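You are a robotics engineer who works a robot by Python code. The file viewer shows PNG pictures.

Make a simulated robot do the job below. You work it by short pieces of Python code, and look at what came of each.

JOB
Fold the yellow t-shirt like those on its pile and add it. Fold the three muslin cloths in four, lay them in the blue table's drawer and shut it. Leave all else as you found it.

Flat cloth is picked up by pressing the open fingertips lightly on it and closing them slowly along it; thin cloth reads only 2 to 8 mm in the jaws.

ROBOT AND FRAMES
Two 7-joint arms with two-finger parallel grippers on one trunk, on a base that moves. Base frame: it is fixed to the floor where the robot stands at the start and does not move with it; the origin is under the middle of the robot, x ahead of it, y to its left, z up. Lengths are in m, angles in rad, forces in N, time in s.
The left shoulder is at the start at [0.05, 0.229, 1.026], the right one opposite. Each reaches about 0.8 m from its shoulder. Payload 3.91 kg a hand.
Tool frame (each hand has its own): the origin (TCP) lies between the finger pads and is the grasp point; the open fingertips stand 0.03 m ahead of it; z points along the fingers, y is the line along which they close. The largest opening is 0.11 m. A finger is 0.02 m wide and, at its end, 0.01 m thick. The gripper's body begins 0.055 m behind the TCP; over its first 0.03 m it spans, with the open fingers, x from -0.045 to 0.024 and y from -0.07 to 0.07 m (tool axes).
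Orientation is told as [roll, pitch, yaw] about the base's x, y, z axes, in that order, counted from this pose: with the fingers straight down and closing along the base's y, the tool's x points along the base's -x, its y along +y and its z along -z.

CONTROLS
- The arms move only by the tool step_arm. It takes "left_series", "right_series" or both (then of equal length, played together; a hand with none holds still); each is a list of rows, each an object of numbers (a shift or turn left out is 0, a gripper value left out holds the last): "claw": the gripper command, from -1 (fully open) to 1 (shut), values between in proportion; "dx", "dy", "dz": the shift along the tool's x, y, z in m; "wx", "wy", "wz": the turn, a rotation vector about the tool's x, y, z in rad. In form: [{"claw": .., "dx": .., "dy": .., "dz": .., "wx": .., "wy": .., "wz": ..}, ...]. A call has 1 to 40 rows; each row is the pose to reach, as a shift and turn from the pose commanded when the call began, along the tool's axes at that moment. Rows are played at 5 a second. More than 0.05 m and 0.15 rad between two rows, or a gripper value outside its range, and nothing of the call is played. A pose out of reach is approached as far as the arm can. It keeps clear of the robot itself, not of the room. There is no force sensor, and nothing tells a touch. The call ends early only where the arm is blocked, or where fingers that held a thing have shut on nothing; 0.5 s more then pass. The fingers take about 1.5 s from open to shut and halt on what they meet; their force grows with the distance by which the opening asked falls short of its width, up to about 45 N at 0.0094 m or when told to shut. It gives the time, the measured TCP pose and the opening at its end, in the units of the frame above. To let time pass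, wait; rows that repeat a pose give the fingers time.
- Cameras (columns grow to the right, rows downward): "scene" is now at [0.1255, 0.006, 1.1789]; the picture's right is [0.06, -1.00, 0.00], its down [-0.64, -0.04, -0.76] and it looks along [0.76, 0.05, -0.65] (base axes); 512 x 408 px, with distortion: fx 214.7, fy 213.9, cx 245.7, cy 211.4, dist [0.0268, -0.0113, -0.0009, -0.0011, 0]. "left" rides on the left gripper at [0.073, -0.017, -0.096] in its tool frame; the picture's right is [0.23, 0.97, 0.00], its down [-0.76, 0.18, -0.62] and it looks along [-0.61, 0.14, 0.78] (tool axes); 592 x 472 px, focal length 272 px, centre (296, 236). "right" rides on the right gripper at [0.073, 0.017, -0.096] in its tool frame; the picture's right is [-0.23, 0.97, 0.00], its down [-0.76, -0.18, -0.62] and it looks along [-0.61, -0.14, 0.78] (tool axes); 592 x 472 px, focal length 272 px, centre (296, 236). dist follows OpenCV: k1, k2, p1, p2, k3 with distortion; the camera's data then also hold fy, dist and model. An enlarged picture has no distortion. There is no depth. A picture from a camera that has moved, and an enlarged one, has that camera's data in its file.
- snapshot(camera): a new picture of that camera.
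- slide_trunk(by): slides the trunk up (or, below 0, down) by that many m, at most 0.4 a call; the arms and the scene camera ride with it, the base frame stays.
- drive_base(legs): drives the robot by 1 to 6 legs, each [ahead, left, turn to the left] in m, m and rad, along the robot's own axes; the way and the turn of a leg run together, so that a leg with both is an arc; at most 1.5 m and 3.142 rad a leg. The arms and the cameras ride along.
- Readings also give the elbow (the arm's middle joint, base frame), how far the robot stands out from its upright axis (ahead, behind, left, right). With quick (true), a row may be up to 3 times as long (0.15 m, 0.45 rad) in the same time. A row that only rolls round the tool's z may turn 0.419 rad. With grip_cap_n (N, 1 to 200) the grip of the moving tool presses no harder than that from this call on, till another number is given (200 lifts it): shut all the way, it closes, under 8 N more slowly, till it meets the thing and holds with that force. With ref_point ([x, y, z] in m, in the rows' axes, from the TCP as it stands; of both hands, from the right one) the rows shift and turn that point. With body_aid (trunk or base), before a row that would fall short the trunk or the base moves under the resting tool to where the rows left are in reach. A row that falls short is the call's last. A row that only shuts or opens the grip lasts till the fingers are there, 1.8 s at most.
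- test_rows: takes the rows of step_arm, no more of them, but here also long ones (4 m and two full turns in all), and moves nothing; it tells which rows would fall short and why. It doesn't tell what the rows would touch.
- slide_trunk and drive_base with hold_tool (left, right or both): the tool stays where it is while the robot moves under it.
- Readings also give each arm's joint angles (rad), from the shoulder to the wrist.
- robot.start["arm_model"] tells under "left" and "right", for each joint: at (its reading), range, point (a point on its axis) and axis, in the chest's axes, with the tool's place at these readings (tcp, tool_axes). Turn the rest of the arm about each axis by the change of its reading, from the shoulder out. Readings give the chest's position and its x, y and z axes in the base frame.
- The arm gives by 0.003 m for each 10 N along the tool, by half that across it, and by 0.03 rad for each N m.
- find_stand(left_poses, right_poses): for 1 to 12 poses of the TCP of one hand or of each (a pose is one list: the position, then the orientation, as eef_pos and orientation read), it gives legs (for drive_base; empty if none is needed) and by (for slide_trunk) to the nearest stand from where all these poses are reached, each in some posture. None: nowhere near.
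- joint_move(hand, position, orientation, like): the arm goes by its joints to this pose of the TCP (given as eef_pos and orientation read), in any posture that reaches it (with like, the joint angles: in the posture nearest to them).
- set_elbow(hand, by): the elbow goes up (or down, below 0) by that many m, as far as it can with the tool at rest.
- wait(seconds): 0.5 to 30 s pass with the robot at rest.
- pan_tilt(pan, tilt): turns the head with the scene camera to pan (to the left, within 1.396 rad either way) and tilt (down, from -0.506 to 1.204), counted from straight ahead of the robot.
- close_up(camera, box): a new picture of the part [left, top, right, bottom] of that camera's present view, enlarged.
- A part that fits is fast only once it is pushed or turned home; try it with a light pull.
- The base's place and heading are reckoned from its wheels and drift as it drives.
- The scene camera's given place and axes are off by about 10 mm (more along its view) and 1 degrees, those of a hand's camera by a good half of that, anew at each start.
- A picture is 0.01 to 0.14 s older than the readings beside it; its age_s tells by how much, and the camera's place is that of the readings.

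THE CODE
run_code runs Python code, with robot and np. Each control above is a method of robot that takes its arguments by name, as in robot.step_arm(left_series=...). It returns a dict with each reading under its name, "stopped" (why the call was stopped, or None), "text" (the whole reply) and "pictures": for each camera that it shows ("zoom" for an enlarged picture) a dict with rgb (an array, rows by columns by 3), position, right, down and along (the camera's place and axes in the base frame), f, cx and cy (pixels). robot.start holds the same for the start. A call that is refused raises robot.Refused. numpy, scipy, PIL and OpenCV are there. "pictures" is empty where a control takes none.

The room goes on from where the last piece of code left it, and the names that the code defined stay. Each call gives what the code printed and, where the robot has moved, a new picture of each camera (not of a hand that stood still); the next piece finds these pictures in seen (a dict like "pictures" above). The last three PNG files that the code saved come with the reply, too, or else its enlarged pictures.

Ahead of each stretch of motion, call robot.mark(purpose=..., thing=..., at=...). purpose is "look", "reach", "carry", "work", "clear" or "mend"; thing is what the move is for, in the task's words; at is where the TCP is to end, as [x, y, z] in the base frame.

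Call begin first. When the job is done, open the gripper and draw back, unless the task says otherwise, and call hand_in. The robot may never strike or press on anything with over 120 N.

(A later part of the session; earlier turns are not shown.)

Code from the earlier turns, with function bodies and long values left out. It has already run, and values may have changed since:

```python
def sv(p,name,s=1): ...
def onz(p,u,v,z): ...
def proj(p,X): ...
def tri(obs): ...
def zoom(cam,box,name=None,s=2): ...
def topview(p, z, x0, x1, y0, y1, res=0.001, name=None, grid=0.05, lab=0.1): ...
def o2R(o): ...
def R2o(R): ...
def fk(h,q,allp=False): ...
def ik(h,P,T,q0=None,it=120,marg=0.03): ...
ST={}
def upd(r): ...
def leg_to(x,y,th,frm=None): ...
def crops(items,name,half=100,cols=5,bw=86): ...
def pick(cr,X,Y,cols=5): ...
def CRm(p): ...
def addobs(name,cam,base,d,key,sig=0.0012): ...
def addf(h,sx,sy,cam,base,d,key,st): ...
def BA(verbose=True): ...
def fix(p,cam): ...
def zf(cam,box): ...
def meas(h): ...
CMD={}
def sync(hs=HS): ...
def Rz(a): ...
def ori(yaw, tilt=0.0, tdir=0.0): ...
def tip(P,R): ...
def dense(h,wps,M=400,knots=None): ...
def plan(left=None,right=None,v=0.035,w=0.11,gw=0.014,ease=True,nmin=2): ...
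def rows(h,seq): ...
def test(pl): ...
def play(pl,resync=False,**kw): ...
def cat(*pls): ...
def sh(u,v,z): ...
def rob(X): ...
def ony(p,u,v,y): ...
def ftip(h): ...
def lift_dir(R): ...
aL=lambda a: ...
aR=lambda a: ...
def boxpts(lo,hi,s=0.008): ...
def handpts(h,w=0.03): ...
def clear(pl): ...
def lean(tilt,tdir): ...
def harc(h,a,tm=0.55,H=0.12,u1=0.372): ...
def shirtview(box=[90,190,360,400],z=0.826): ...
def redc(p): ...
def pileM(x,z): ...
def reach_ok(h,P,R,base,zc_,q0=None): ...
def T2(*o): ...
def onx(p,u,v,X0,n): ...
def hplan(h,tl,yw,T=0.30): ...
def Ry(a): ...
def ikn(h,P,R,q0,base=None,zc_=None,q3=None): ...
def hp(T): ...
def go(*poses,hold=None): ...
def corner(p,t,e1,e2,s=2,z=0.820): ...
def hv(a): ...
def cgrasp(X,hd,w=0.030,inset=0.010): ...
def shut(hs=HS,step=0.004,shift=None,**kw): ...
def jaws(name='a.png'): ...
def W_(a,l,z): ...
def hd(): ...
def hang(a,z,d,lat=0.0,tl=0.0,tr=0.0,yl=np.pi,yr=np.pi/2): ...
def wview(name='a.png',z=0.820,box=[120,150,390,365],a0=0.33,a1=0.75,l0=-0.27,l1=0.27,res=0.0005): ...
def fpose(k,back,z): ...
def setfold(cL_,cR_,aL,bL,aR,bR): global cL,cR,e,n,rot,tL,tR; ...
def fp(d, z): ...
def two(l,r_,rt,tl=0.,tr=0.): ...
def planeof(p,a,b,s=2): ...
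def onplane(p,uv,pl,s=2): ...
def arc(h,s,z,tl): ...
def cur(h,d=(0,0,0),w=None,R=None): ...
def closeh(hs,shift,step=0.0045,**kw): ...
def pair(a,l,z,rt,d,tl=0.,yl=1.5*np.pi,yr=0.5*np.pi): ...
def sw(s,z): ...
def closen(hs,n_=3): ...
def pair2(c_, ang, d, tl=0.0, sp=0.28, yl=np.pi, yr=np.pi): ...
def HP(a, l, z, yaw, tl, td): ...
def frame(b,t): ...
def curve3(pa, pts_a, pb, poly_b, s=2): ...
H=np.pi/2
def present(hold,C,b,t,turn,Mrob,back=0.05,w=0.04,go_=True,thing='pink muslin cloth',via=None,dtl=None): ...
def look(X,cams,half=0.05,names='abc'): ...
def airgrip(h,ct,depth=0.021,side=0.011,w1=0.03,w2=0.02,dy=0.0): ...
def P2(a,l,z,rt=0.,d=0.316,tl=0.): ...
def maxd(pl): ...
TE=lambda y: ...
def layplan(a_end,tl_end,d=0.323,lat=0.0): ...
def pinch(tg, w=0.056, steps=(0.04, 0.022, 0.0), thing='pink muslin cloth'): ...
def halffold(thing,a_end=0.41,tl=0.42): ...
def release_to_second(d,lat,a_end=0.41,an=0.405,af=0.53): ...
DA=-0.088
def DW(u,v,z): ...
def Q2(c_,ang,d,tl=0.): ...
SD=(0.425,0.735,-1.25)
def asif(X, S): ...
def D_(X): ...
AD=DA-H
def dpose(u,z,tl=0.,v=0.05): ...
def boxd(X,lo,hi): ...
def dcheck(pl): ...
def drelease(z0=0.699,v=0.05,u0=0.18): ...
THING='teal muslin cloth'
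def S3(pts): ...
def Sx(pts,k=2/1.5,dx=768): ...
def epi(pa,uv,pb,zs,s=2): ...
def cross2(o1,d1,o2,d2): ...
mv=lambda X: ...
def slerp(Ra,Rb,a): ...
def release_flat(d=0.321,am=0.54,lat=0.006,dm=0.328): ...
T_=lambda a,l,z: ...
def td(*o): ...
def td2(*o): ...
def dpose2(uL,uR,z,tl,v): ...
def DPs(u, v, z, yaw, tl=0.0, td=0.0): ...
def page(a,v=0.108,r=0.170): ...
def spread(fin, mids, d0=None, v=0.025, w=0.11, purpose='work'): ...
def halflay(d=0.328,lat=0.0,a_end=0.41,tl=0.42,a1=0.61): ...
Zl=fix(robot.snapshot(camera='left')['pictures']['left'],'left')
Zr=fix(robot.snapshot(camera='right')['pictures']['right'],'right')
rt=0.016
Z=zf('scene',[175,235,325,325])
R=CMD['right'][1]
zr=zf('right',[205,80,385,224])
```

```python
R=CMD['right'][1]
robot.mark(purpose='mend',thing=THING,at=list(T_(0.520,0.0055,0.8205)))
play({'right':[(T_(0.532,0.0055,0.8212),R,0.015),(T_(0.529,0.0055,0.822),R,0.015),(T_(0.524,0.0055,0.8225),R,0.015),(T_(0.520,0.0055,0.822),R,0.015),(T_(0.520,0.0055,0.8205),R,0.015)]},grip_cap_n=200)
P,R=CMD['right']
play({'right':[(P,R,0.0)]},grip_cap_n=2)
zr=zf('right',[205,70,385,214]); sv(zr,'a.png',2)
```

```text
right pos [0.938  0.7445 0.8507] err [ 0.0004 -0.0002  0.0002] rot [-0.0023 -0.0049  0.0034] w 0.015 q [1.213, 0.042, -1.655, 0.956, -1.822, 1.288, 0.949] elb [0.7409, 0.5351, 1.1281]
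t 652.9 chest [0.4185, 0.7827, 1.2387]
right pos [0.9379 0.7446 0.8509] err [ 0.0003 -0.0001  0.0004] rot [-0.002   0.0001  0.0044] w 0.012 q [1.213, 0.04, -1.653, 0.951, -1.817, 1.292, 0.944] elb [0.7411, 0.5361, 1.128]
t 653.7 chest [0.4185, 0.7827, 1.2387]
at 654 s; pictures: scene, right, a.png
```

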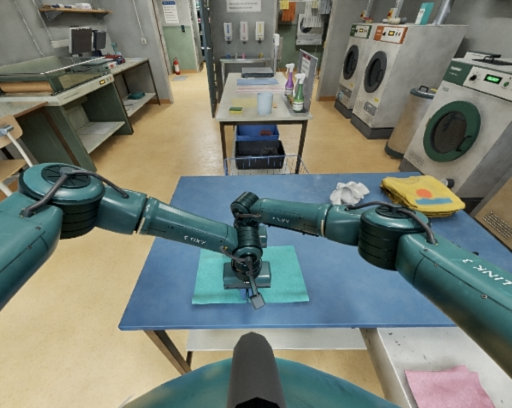

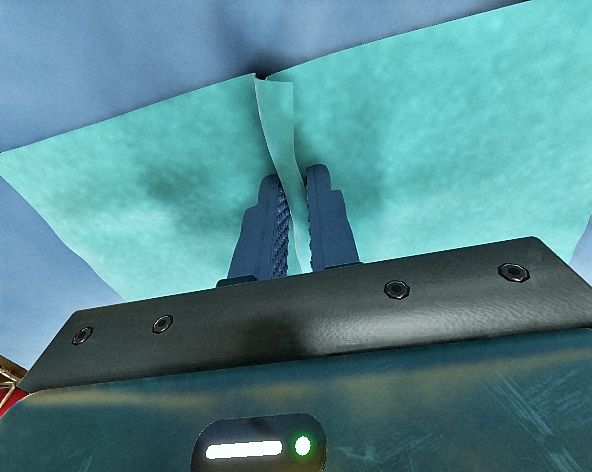

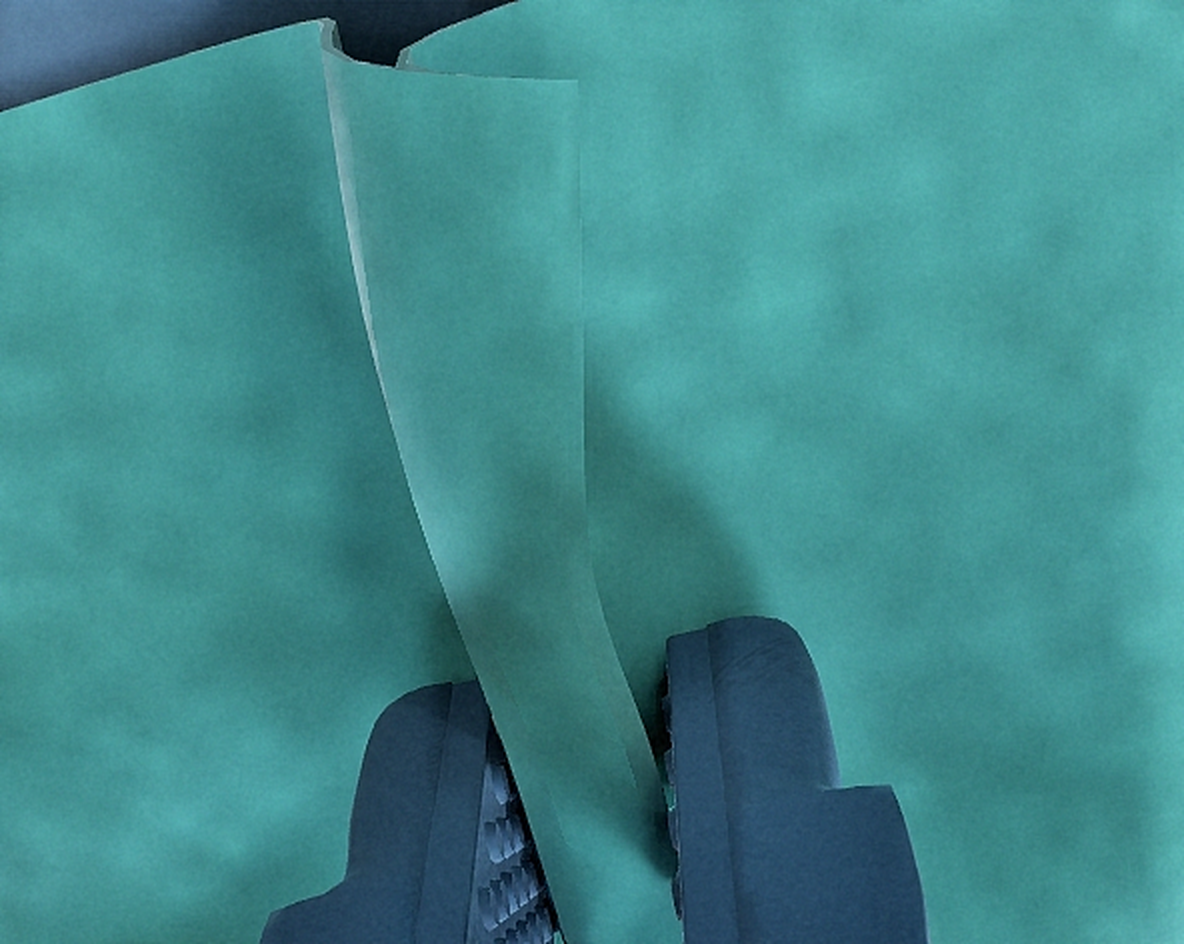

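```python
R=CMD['right'][1]
play({'right':[(T_(0.520+0.0021*i,0.0055,0.8205),R,0.0) for i in range(1,6)]})
print(ST['left_gripper_width'])
zr=zf('right',[205,80,385,224]); sv(zr,'a.png',2)
```

```text
right pos [0.9461 0.745  0.8502] err [-0.002   0.0011 -0.0003] rot [-0.0017  0.0051  0.0054] w 0.012 q [1.213, 0.009, -1.644, 0.878, -1.803, 1.292, 0.895] elb [0.741, 0.545, 1.128]
t 655.1 chest [0.4185, 0.7827, 1.2387]
0.0077
at 655 s; pictures: scene, right, a.png
```

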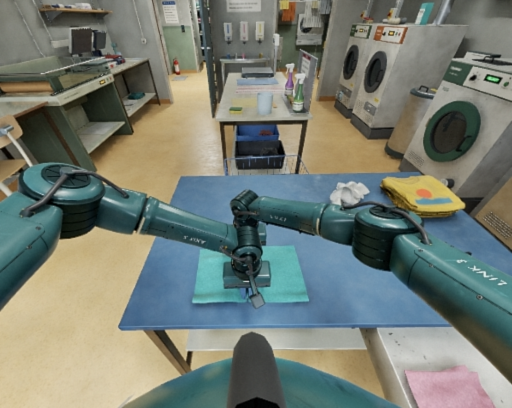

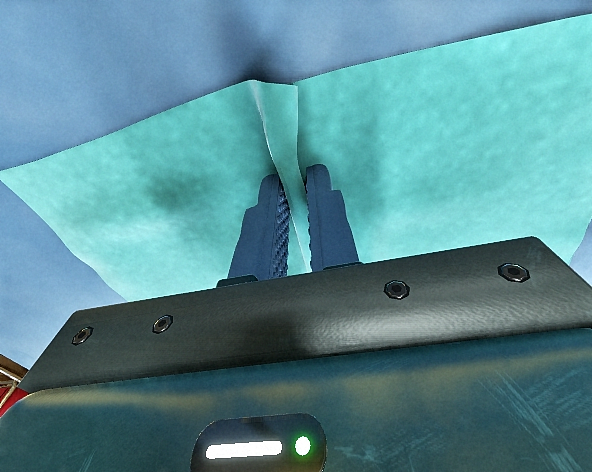

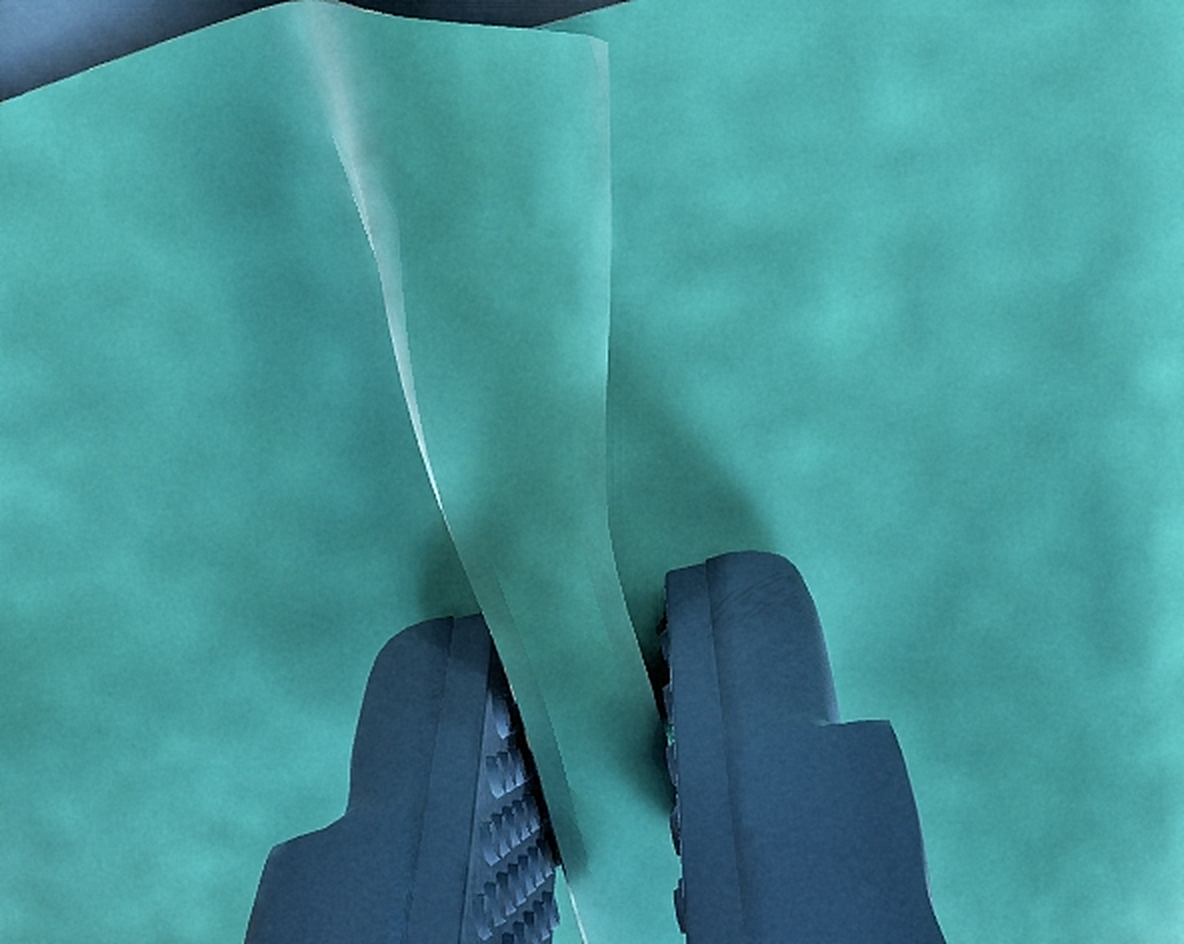

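```python
R=CMD['right'][1]
play({'right':[(T_(0.5305+0.002*i,0.0055,0.8205),R,0.0) for i in range(1,4)]})
print(ST['left_gripper_width'],meas('left')[0]-CMD['left'][0])
zr=zf('right',[205,80,385,224]); sv(zr,'a.png',2)
```

```text
right pos [0.9547 0.7436 0.8518] err [0.0006 0.0002 0.0013] rot [ 0.0001  0.002  -0.0036] w 0.007 q [1.215, -0.012, -1.637, 0.82, -1.796, 1.29, 0.866] elb [0.741, 0.5519, 1.13]
t 656.4 chest [0.4183, 0.7827, 1.2387]
0.0077 [0.0006 0.     0.0011]
at 656 s; pictures: scene, right, a.png
```

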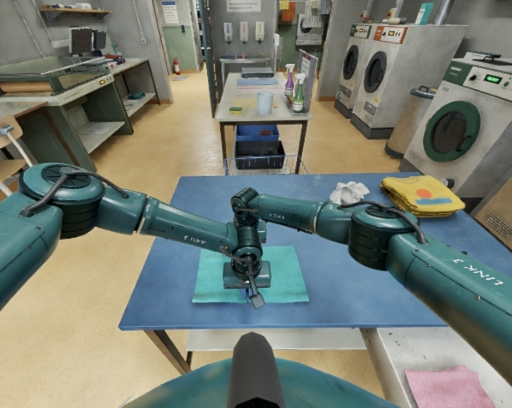

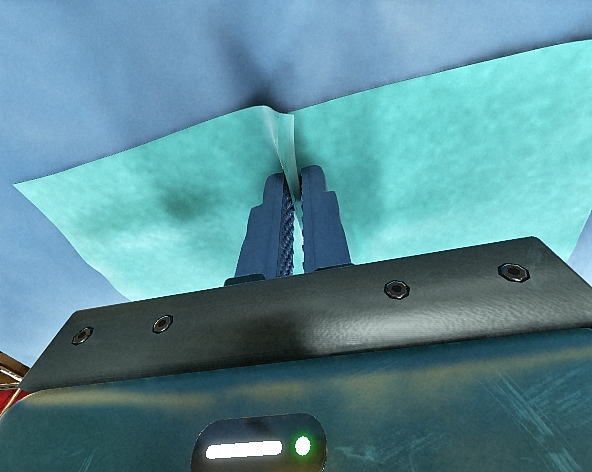

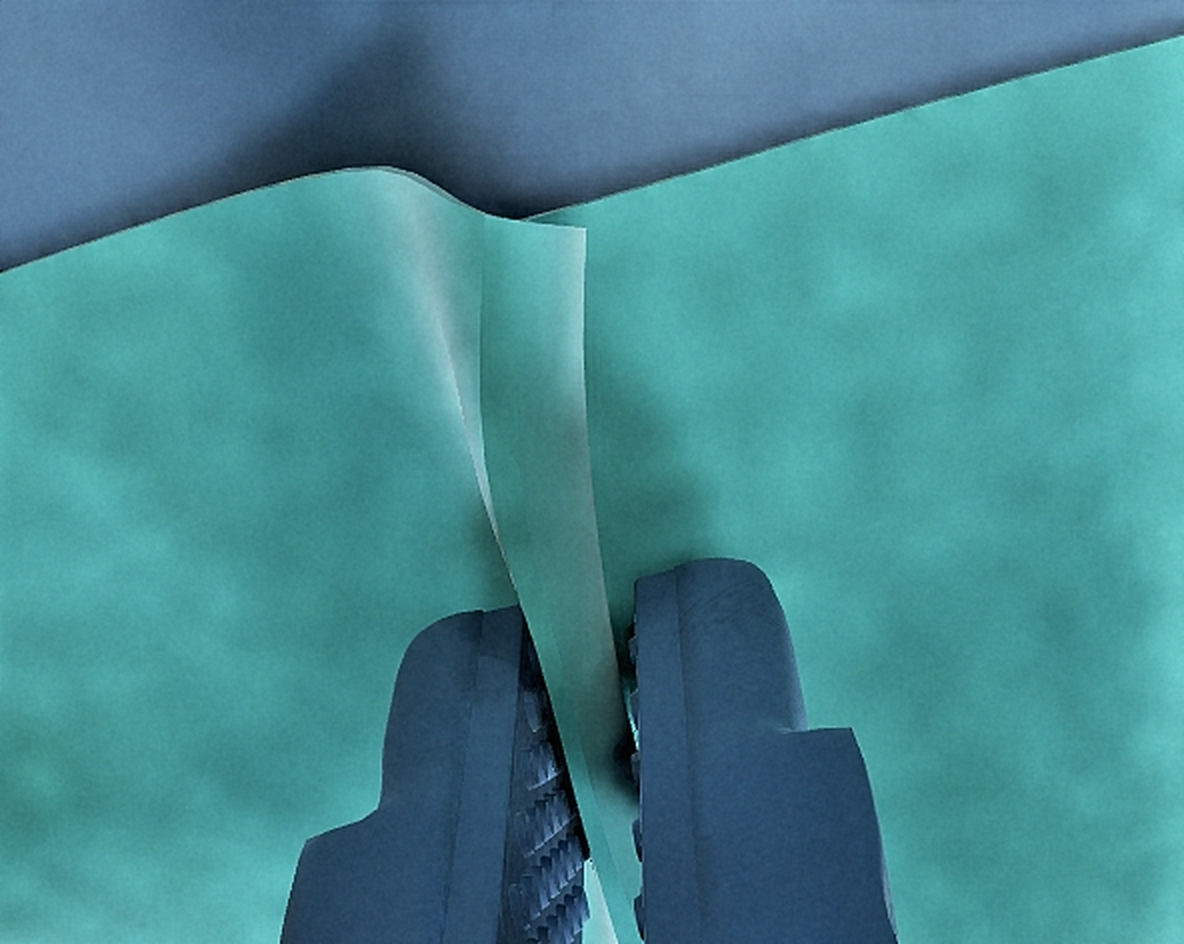

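```python
R=CMD['right'][1]
play({'right':[(T_(0.5345,0.0055,0.8205),R,0.011),(T_(0.532,0.0055,0.8185),R,0.011),(T_(0.532,0.0055,0.8185),R,0.0)]},grip_cap_n=200)
zr=zf('right',[205,80,385,224]); sv(zr,'a.png',2)
Z=zf('scene',[175,235,325,325]); sv(Z,'c.png',2)
```

```text
right pos [0.9503 0.7447 0.8505] err [0.0007 0.001  0.002 ] rot [ 0.0019 -0.0021 -0.0016] w 0.0027 q [1.213, 0.002, -1.641, 0.855, -1.803, 1.285, 0.888] elb [0.741, 0.5469, 1.1291]
t 662.3 chest [0.4181, 0.7828, 1.2387]
at 662 s; pictures: scene, right, a.png, c.png
```

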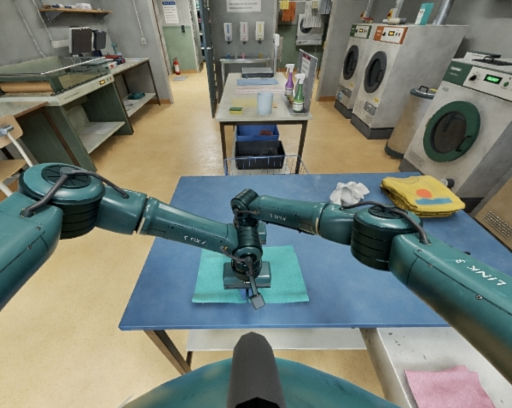

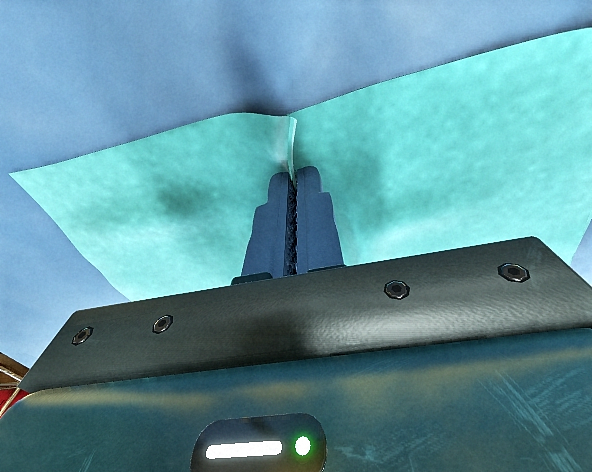

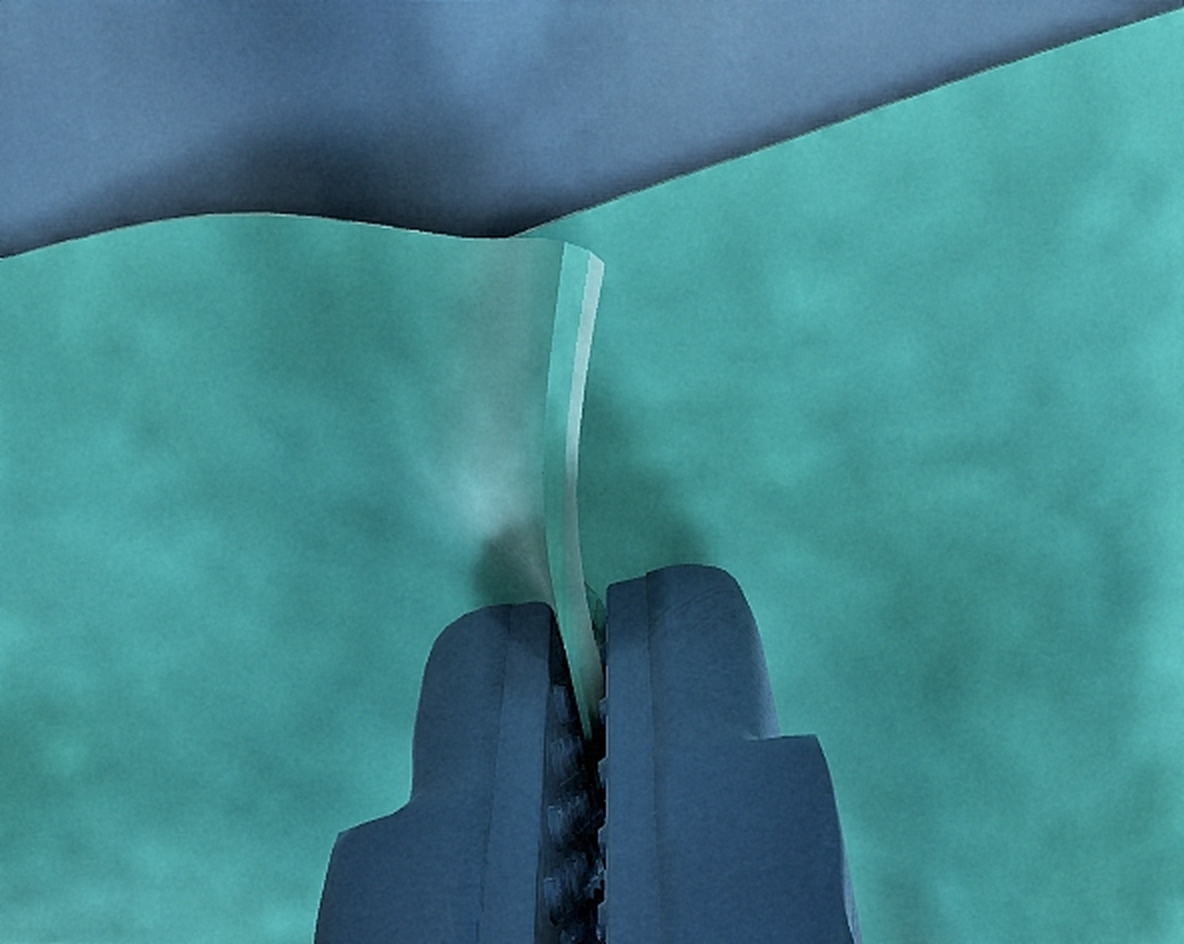

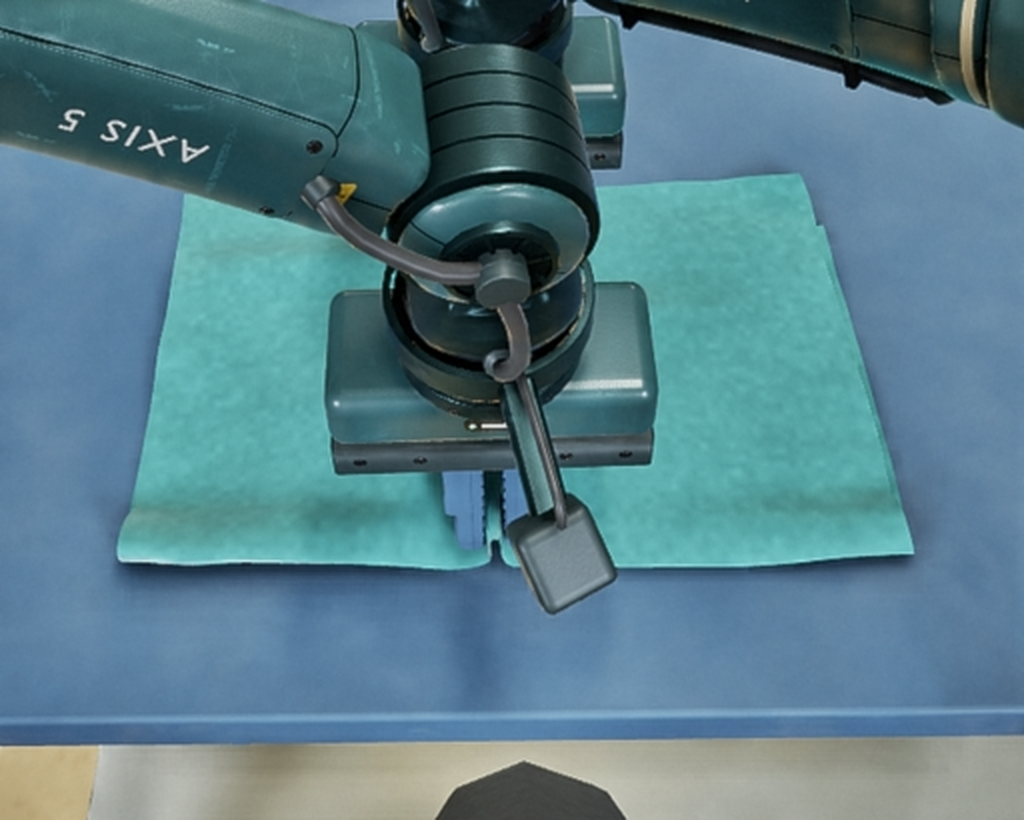

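```python
gl,gr=ftip('left'),ftip('right'); m=(gl+gr)/2; D2=float(np.linalg.norm((gl-gr)[:2]))+0.001; ang0=np.arctan2(*(gr-gl)[[1,0]]); print(D2,ang0-hd())
w1=Q2([m[0],m[1],0.915],ang0-0.01,D2)
pl=plan(left=[(*w1[0],0.0)],right=[(*w1[1],0.0)],v=0.022); r=test(pl); c_=clear(pl)
if 'every row' in r['text'] and c_>0.02:
    robot.mark(purpose='work',thing=THING,at=list(w1[1][0])); play(pl)
Z=zf('right',[110,10,480,290]); sv(Z,'c.png',2)
```

```text
0.13100886504647652 0.01615092490367208
6 rows: every row is in reach
hand-hand min 0.040 (end 0.041), lowest body z 0.911
left pos [0.8189 0.7533 0.9453] err [-0.0005  0.0005  0.0003] rot [ 0.      0.     -0.0032] w 0.0077 q [1.682, 0.192, -2.025, 1.71, -1.515, 1.129, -1.662] elb [0.795, 1.0249, 1.2619]
right pos [0.9499 0.7425 0.9451] err [-0.0002 -0.0006  0.0001] rot [-0.0002 -0.003  -0.0017] w 0.0025 q [1.368, 0.091, -1.58, 1.077, -1.74, 1.45, 0.995] elb [0.7528, 0.518, 1.1741]
t 664.0 chest [0.4186, 0.7828, 1.2368]
at 664 s; pictures: scene, right, left, c.png
```

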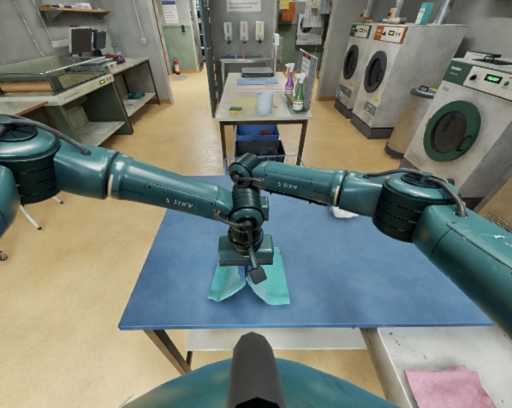

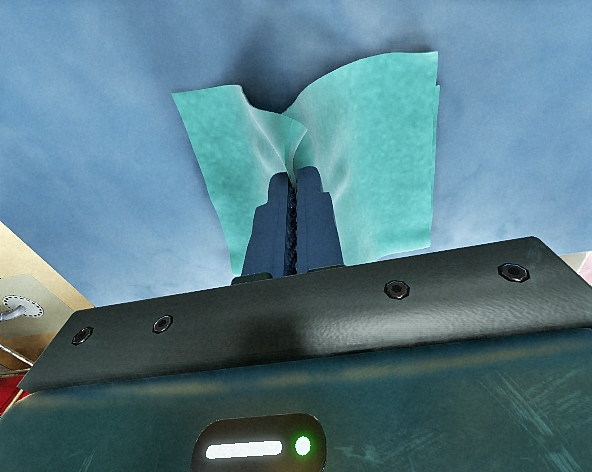

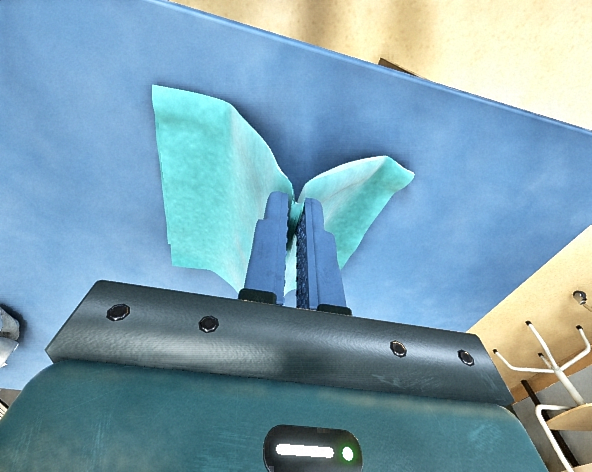

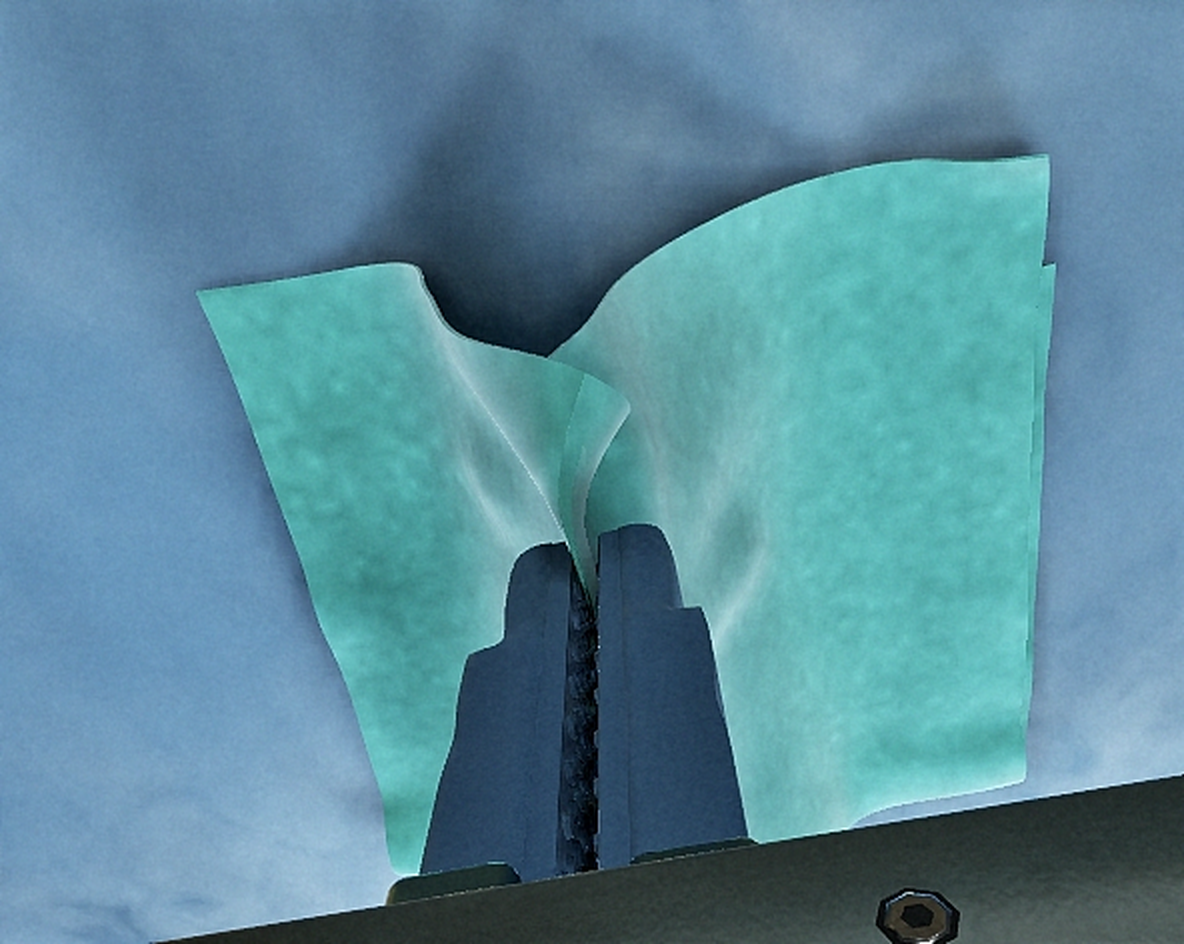

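```python
V=0.062
RAMP=[(-0.085,0.905,0.0),(-0.03,0.905,-0.12),(0.03,0.89,-0.25),(0.072,0.858,-0.32),(0.098,0.81,-0.34),(0.12,0.765,-0.3),(0.155,0.732,-0.18),(0.183,0.714,-0.1)]
def virt(S,dz,path):
    out={'left':[],'right':[]}
    for u,z,tl in path:
        w=Q2(asif(DW(u,V,z+dz),S),AD-S[2]+hd(),D2,tl)
        out['left'].append((*w[0],0.0)); out['right'].append((*w[1],0.0))
    return plan(**out,v=0.03,w=0.12)
for S in [SD,(0.375,0.74,-1.25),(0.335,0.745,-1.25)]:
    print(S); test(virt(S,0.125,RAMP)); test(virt(S,0,[(-0.085,1.03,0)]))
```

```text
(0.425, 0.735, -1.25)
30 rows: every row is in reach
12 rows: every row is in reach
(0.375, 0.74, -1.25)
26 rows: right hand would fall short: row 25, 26 (row 25: joint 2 at its end (1 is at the shoulder); short by 0.018 m and 0.035 rad; the last pose is in reach with the trunk moved by -0.1 m; with body_aid the robot looks for a place from which the rows are in reach)
10 rows: every row is in reach
(0.335, 0.745, -1.25)
23 rows: right hand would fall short: row 18, 19, 20, 21, 22, 23 (row 18: joint 2 at its end (1 is at the shoulder); short by 0.005 m and 0.0 rad; no clear posture reaches the last pose from here; it does with the base 0.071 m ahead and 0.071 to the left; with body_aid the robot looks for a place from which the rows are in reach)
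9 rows: every row is in reach
at 664 s; pictures: scene
```

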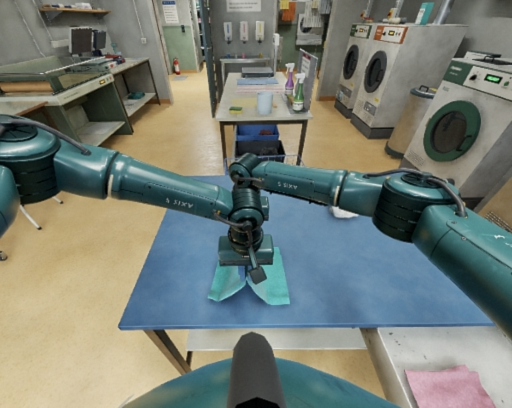

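```python
V=0.064
def carry(u=-0.085):
    gl,gr=ftip('left'),ftip('right'); m=(gl+gr)/2; a0=np.arctan2(*(gr-gl)[[1,0]])
    c1=asif(DW(u,V,1.035),SD); ang=DA-H-SD[2]+hd()
    w1=Q2([m[0],m[1],0.995],a0-0.04,D2); w2=Q2(c1,ang,D2)
    pl=plan(left=[(*w1[0],0.0),(*w2[0],0.0)],right=[(*w1[1],0.0),(*w2[1],0.0)],v=0.024,w=0.07); r=test(pl); c_=clear(pl); print(maxd(pl))
    if 'every row' in r['text'] and c_>0.02:
        robot.mark(purpose='carry',thing=THING,at=list(dpose(0.183,0.714,-0.1,V)[1][0])); play(pl); go(SD)
carry()
```

```text
16 rows: every row is in reach
hand-hand min 0.039 (end 0.041), lowest body z 1.010
0.1310088650464765
left pos [0.7101 0.5686 1.0652] err [-0.0005 -0.0004  0.0002] rot [-0.005  -0.003   0.0008] w 0.0032 q [1.847, -0.347, -1.74, 1.407, -1.271, 1.356, -1.852] elb [0.7511, 0.8621, 1.312]
right pos [0.8265 0.5074 1.0649] err [ 0.0003  0.     -0.0001] rot [ 0.0018 -0.0009  0.0042] w 0.0025 q [1.515, 0.979, -1.445, 1.936, -1.571, 1.655, 1.361] elb [0.6201, 0.2901, 1.229]
t 668.3 chest [0.4187, 0.7826, 1.2375]
None [0.4257, 0.7401, -1.269] t 671.9
at 672 s; pictures: scene, right, left
```

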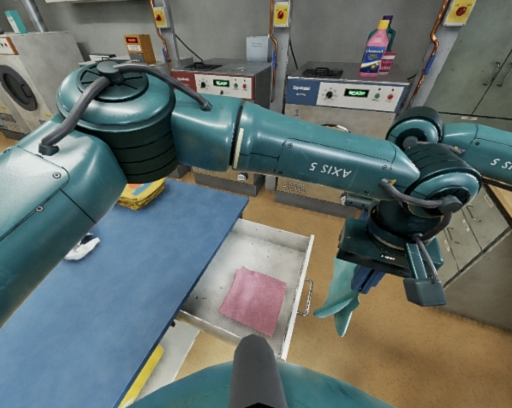

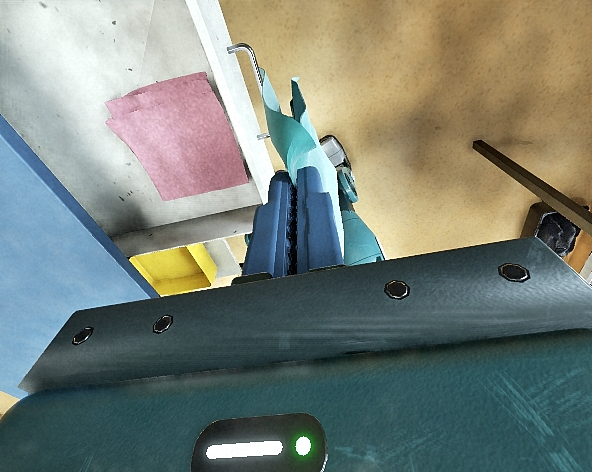

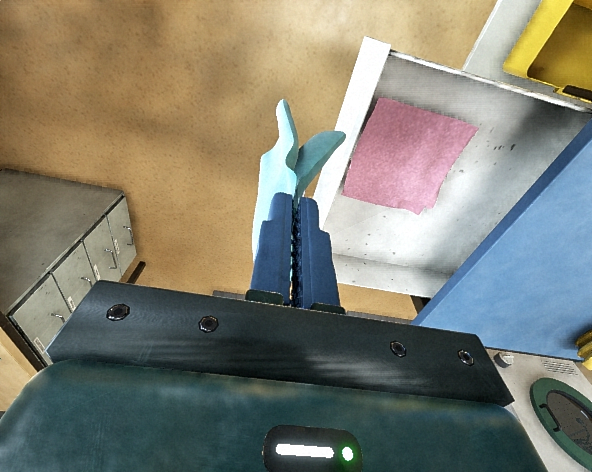

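```python
Za=zf('scene',[290,215,440,335]); sv(Za,'a.png',2)
Zb=zf('left',[200,50,400,210]); Zc=zf('right',[200,30,400,190]); sv(Zb,'b.png',2); sv(Zc,'c.png',2)
print(D_(ftip('left')),D_(ftip('right')))
```

```text
[-0.0968  0.1318  1.034 ] [-0.0998  0.0007  1.035 ]
at 673 s; pictures: a.png, b.png, c.png
```

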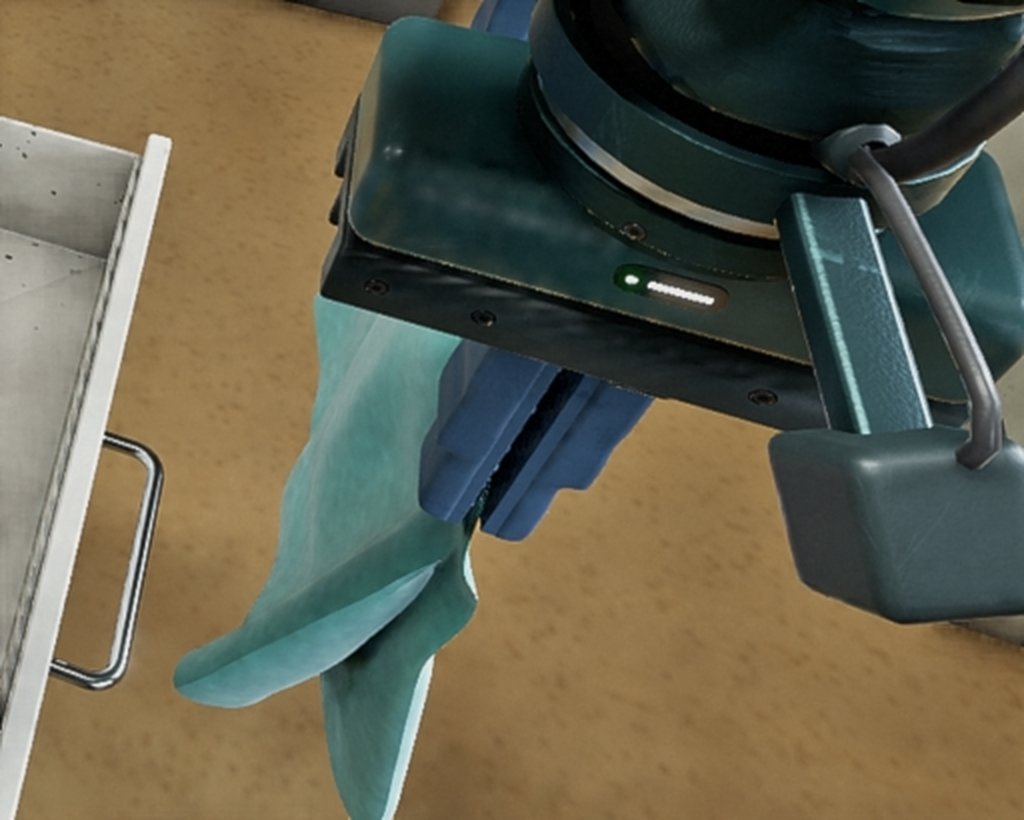

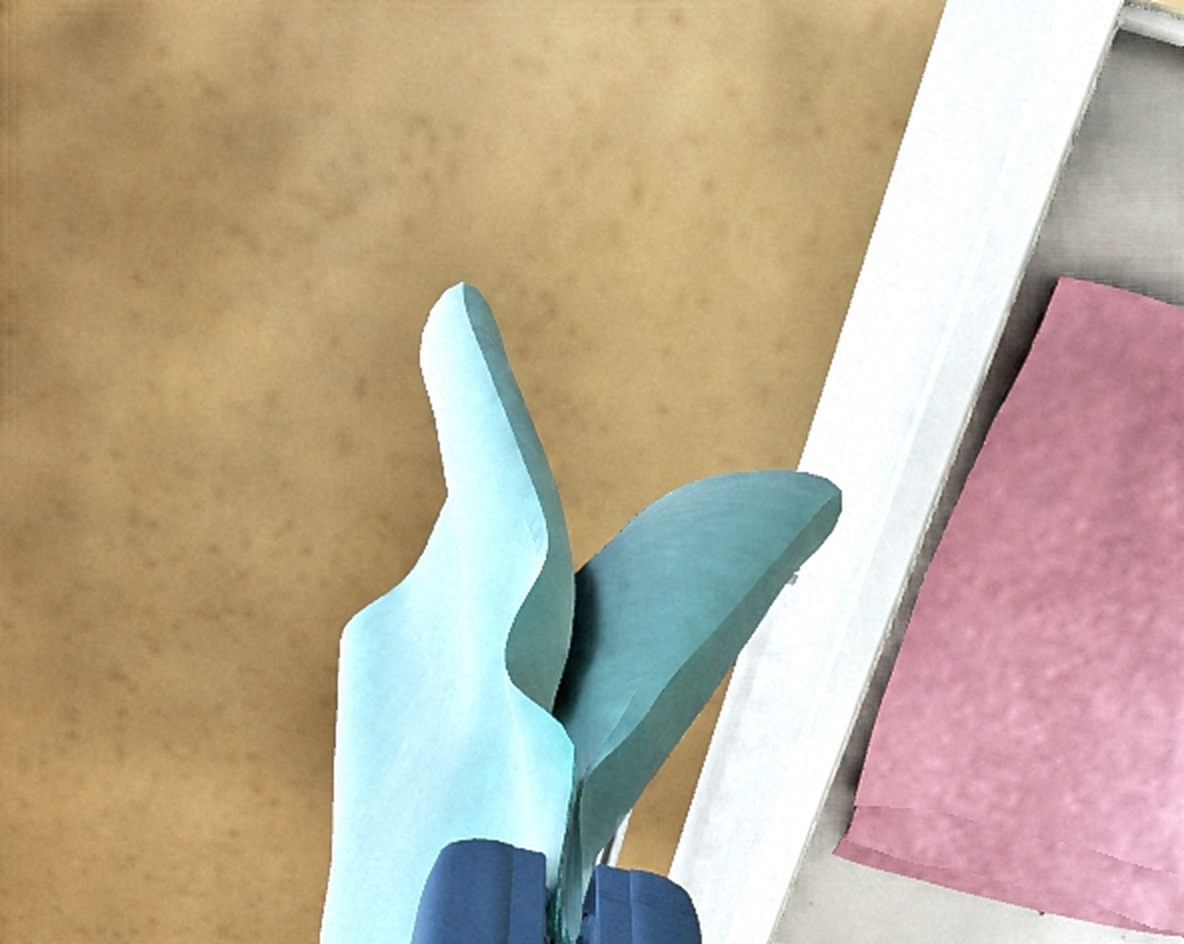

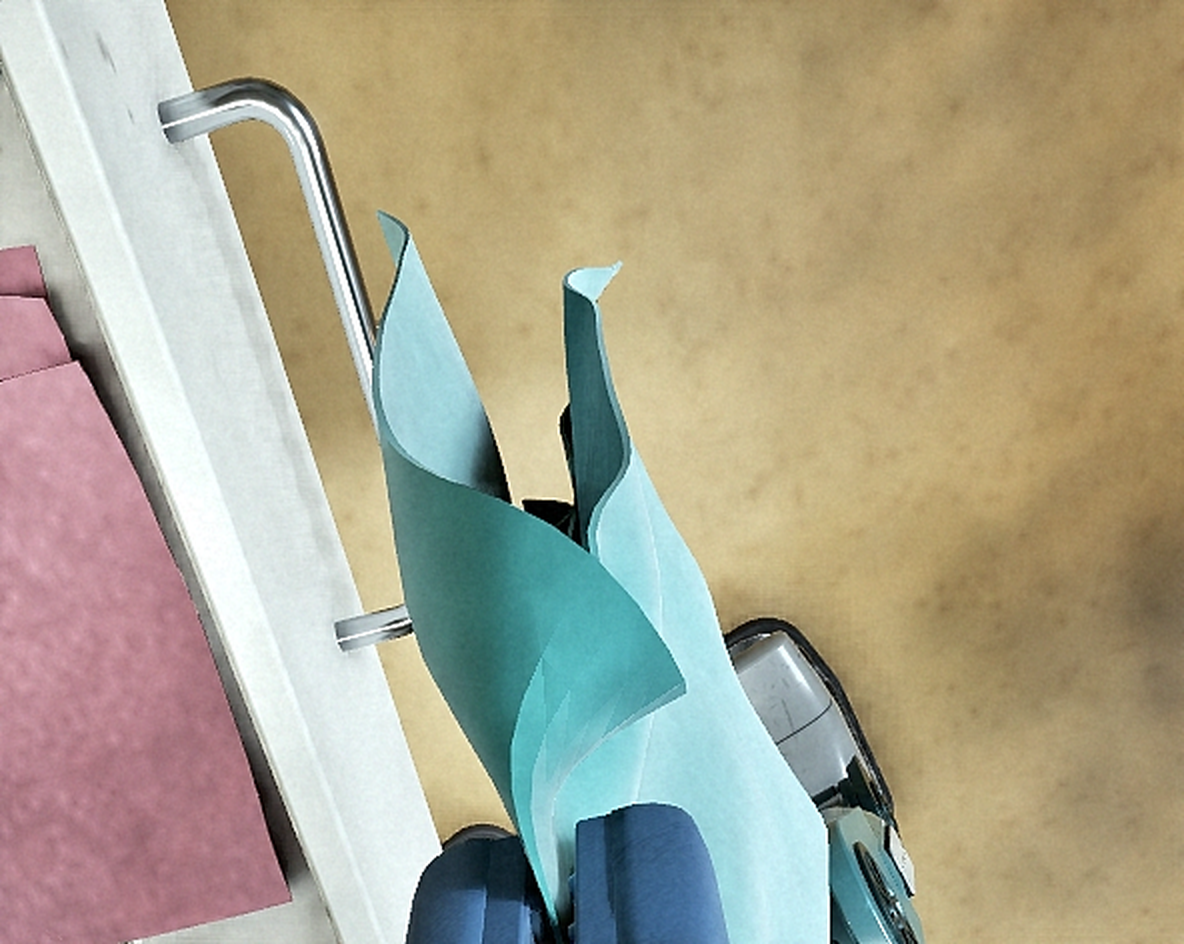

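```python
print('left tip',td((Za,175,680),(Zb,842,500)))
print('rim far outer',D_(onz(Za,171/2,140/2,0.79)),'rim inner',D_(onz(Za,150/2,135/2,0.79)),D_(onz(Za,22/2,819/2,0.79)))
print('handle',td((Za,106,440),(Zc,165,122)),td((Za,53,668),(Zc,340,635)))
print('pink',td((Zb,1060,279),(Zc,288,900)),td((Zb,834,853),(Zc,35,247)))
```

```text
left tip (array([-0.052,  0.135,  0.894]), array([0.0016, 0.0016]))
rim far outer [-0.0232 -0.2038  0.79  ] rim inner [-0.0122 -0.2036  0.79  ] [-0.0188  0.153   0.79  ]
handle (array([-0.022, -0.06 ,  0.72 ]), array([0.0027, 0.0027])) (array([-0.02 ,  0.06 ,  0.719]), array([0.0024, 0.0024]))
pink (array([0.034, 0.144, 0.689]), array([0.001, 0.001])) (array([ 0.032, -0.045,  0.679]), array([0.0005, 0.0005]))
at 673 s; pictures: none, as the robot has not moved
```

```python
r=upd(robot.slide_trunk(by=-0.125)); sync(); print(r['stopped'],ST['chest position'],D_(ftip('left')))
RAMP=[(-0.08,0.895,-0.05),(-0.03,0.893,-0.15),(0.025,0.878,-0.27),(0.062,0.845,-0.33),(0.088,0.80,-0.34),(0.118,0.762,-0.3),(0.155,0.732,-0.18),(0.183,0.714,-0.1)]
def dplay(path,v=0.02,go_=True):
    wp=[dpose(u,z,tl,V) for u,z,tl in path]
    pl=plan(left=[(*w[0],0.0) for w in wp],right=[(*w[1],0.0) for w in wp],v=v,w=0.08); r=test(pl); c_=clear(pl); d=dcheck(pl)
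    ok='every row' in r['text'] and c_>0.02 and d>0.006
    if ok and go_: play(pl)
    return ok
if dplay(RAMP,go_=False): dplay(RAMP[:5])
```

```text
None [0.4241, 0.7364, 1.114] [-0.0974  0.1314  0.9098]
20 rows: every row is in reach
hand-hand min 0.040 (end 0.041), lowest body z 0.792
{'table': np.float64(0.011), 'front': np.float64(0.077), 'near': np.float64(0.044), 'far': np.float64(0.104), 'floor': np.float64(0.028)}
14 rows: every row is in reach
hand-hand min 0.040 (end 0.041), lowest body z 0.857
{'table': np.float64(0.1), 'front': np.float64(0.079), 'near': np.float64(0.059), 'far': np.float64(0.159), 'floor': np.float64(0.111)}
left pos [0.5265 0.3681 0.8286] err [0.0005 0.0007 0.0003] rot [-0.0032 -0.0017  0.0038] w 0.003 q [1.552, 0.389, -1.885, 1.798, -1.464, 0.974, -2.185] elb [0.8389, 0.5028, 1.101]
right pos [0.5143 0.2368 0.8275] err [-0.0002 -0.0001 -0.0008] rot [-0.0023 -0.0028 -0.0028] w 0.0025 q [1.44, 0.103, -1.721, 1.11, -1.672, 1.698, 1.41] elb [0.298, 0.3241, 1.0689]
t 678.8 chest [0.4241, 0.7362, 1.1124]
at 679 s; pictures: scene, right, left
```

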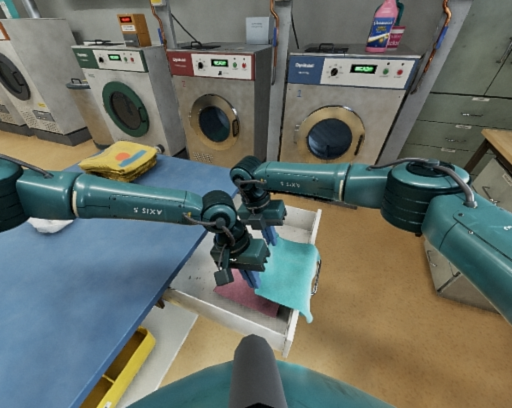

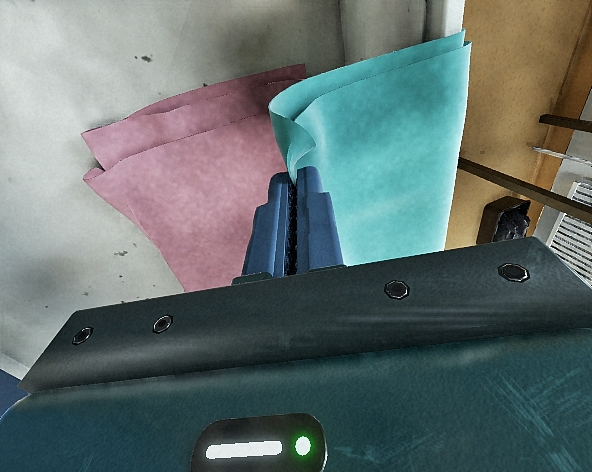

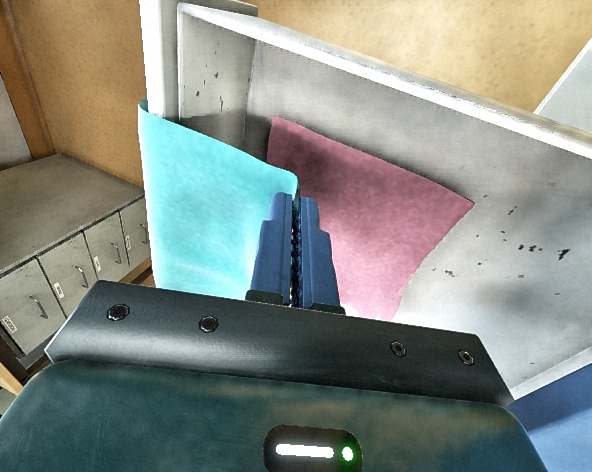

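```python
Zl=fix(robot.snapshot(camera='left')['pictures']['left'],'left'); Zr=fix(robot.snapshot(camera='right')['pictures']['right'],'right')
print(D_(onz(Zl,148,112,0.793)),D_(onz(Zl,290,171,0.79)),D_(onz(Zr,440,36,0.792)),D_(onz(Zr,440,53,0.794)),D_(onz(Zr,275,100,0.78)))
Za=zf('scene',[215,225,345,330]); sv(Za,'a.png',2); Zc=zf('right',[250,10,490,200]); sv(Zc,'c.png',2)
```

```text
[-0.0153  0.151   0.793 ] [0.0773 0.1473 0.79  ] [-0.001  -0.0459  0.792 ] [ 0.0001 -0.0391  0.794 ] [ 0.0842 -0.0407  0.78  ]
at 679 s; pictures: a.png, c.png
```

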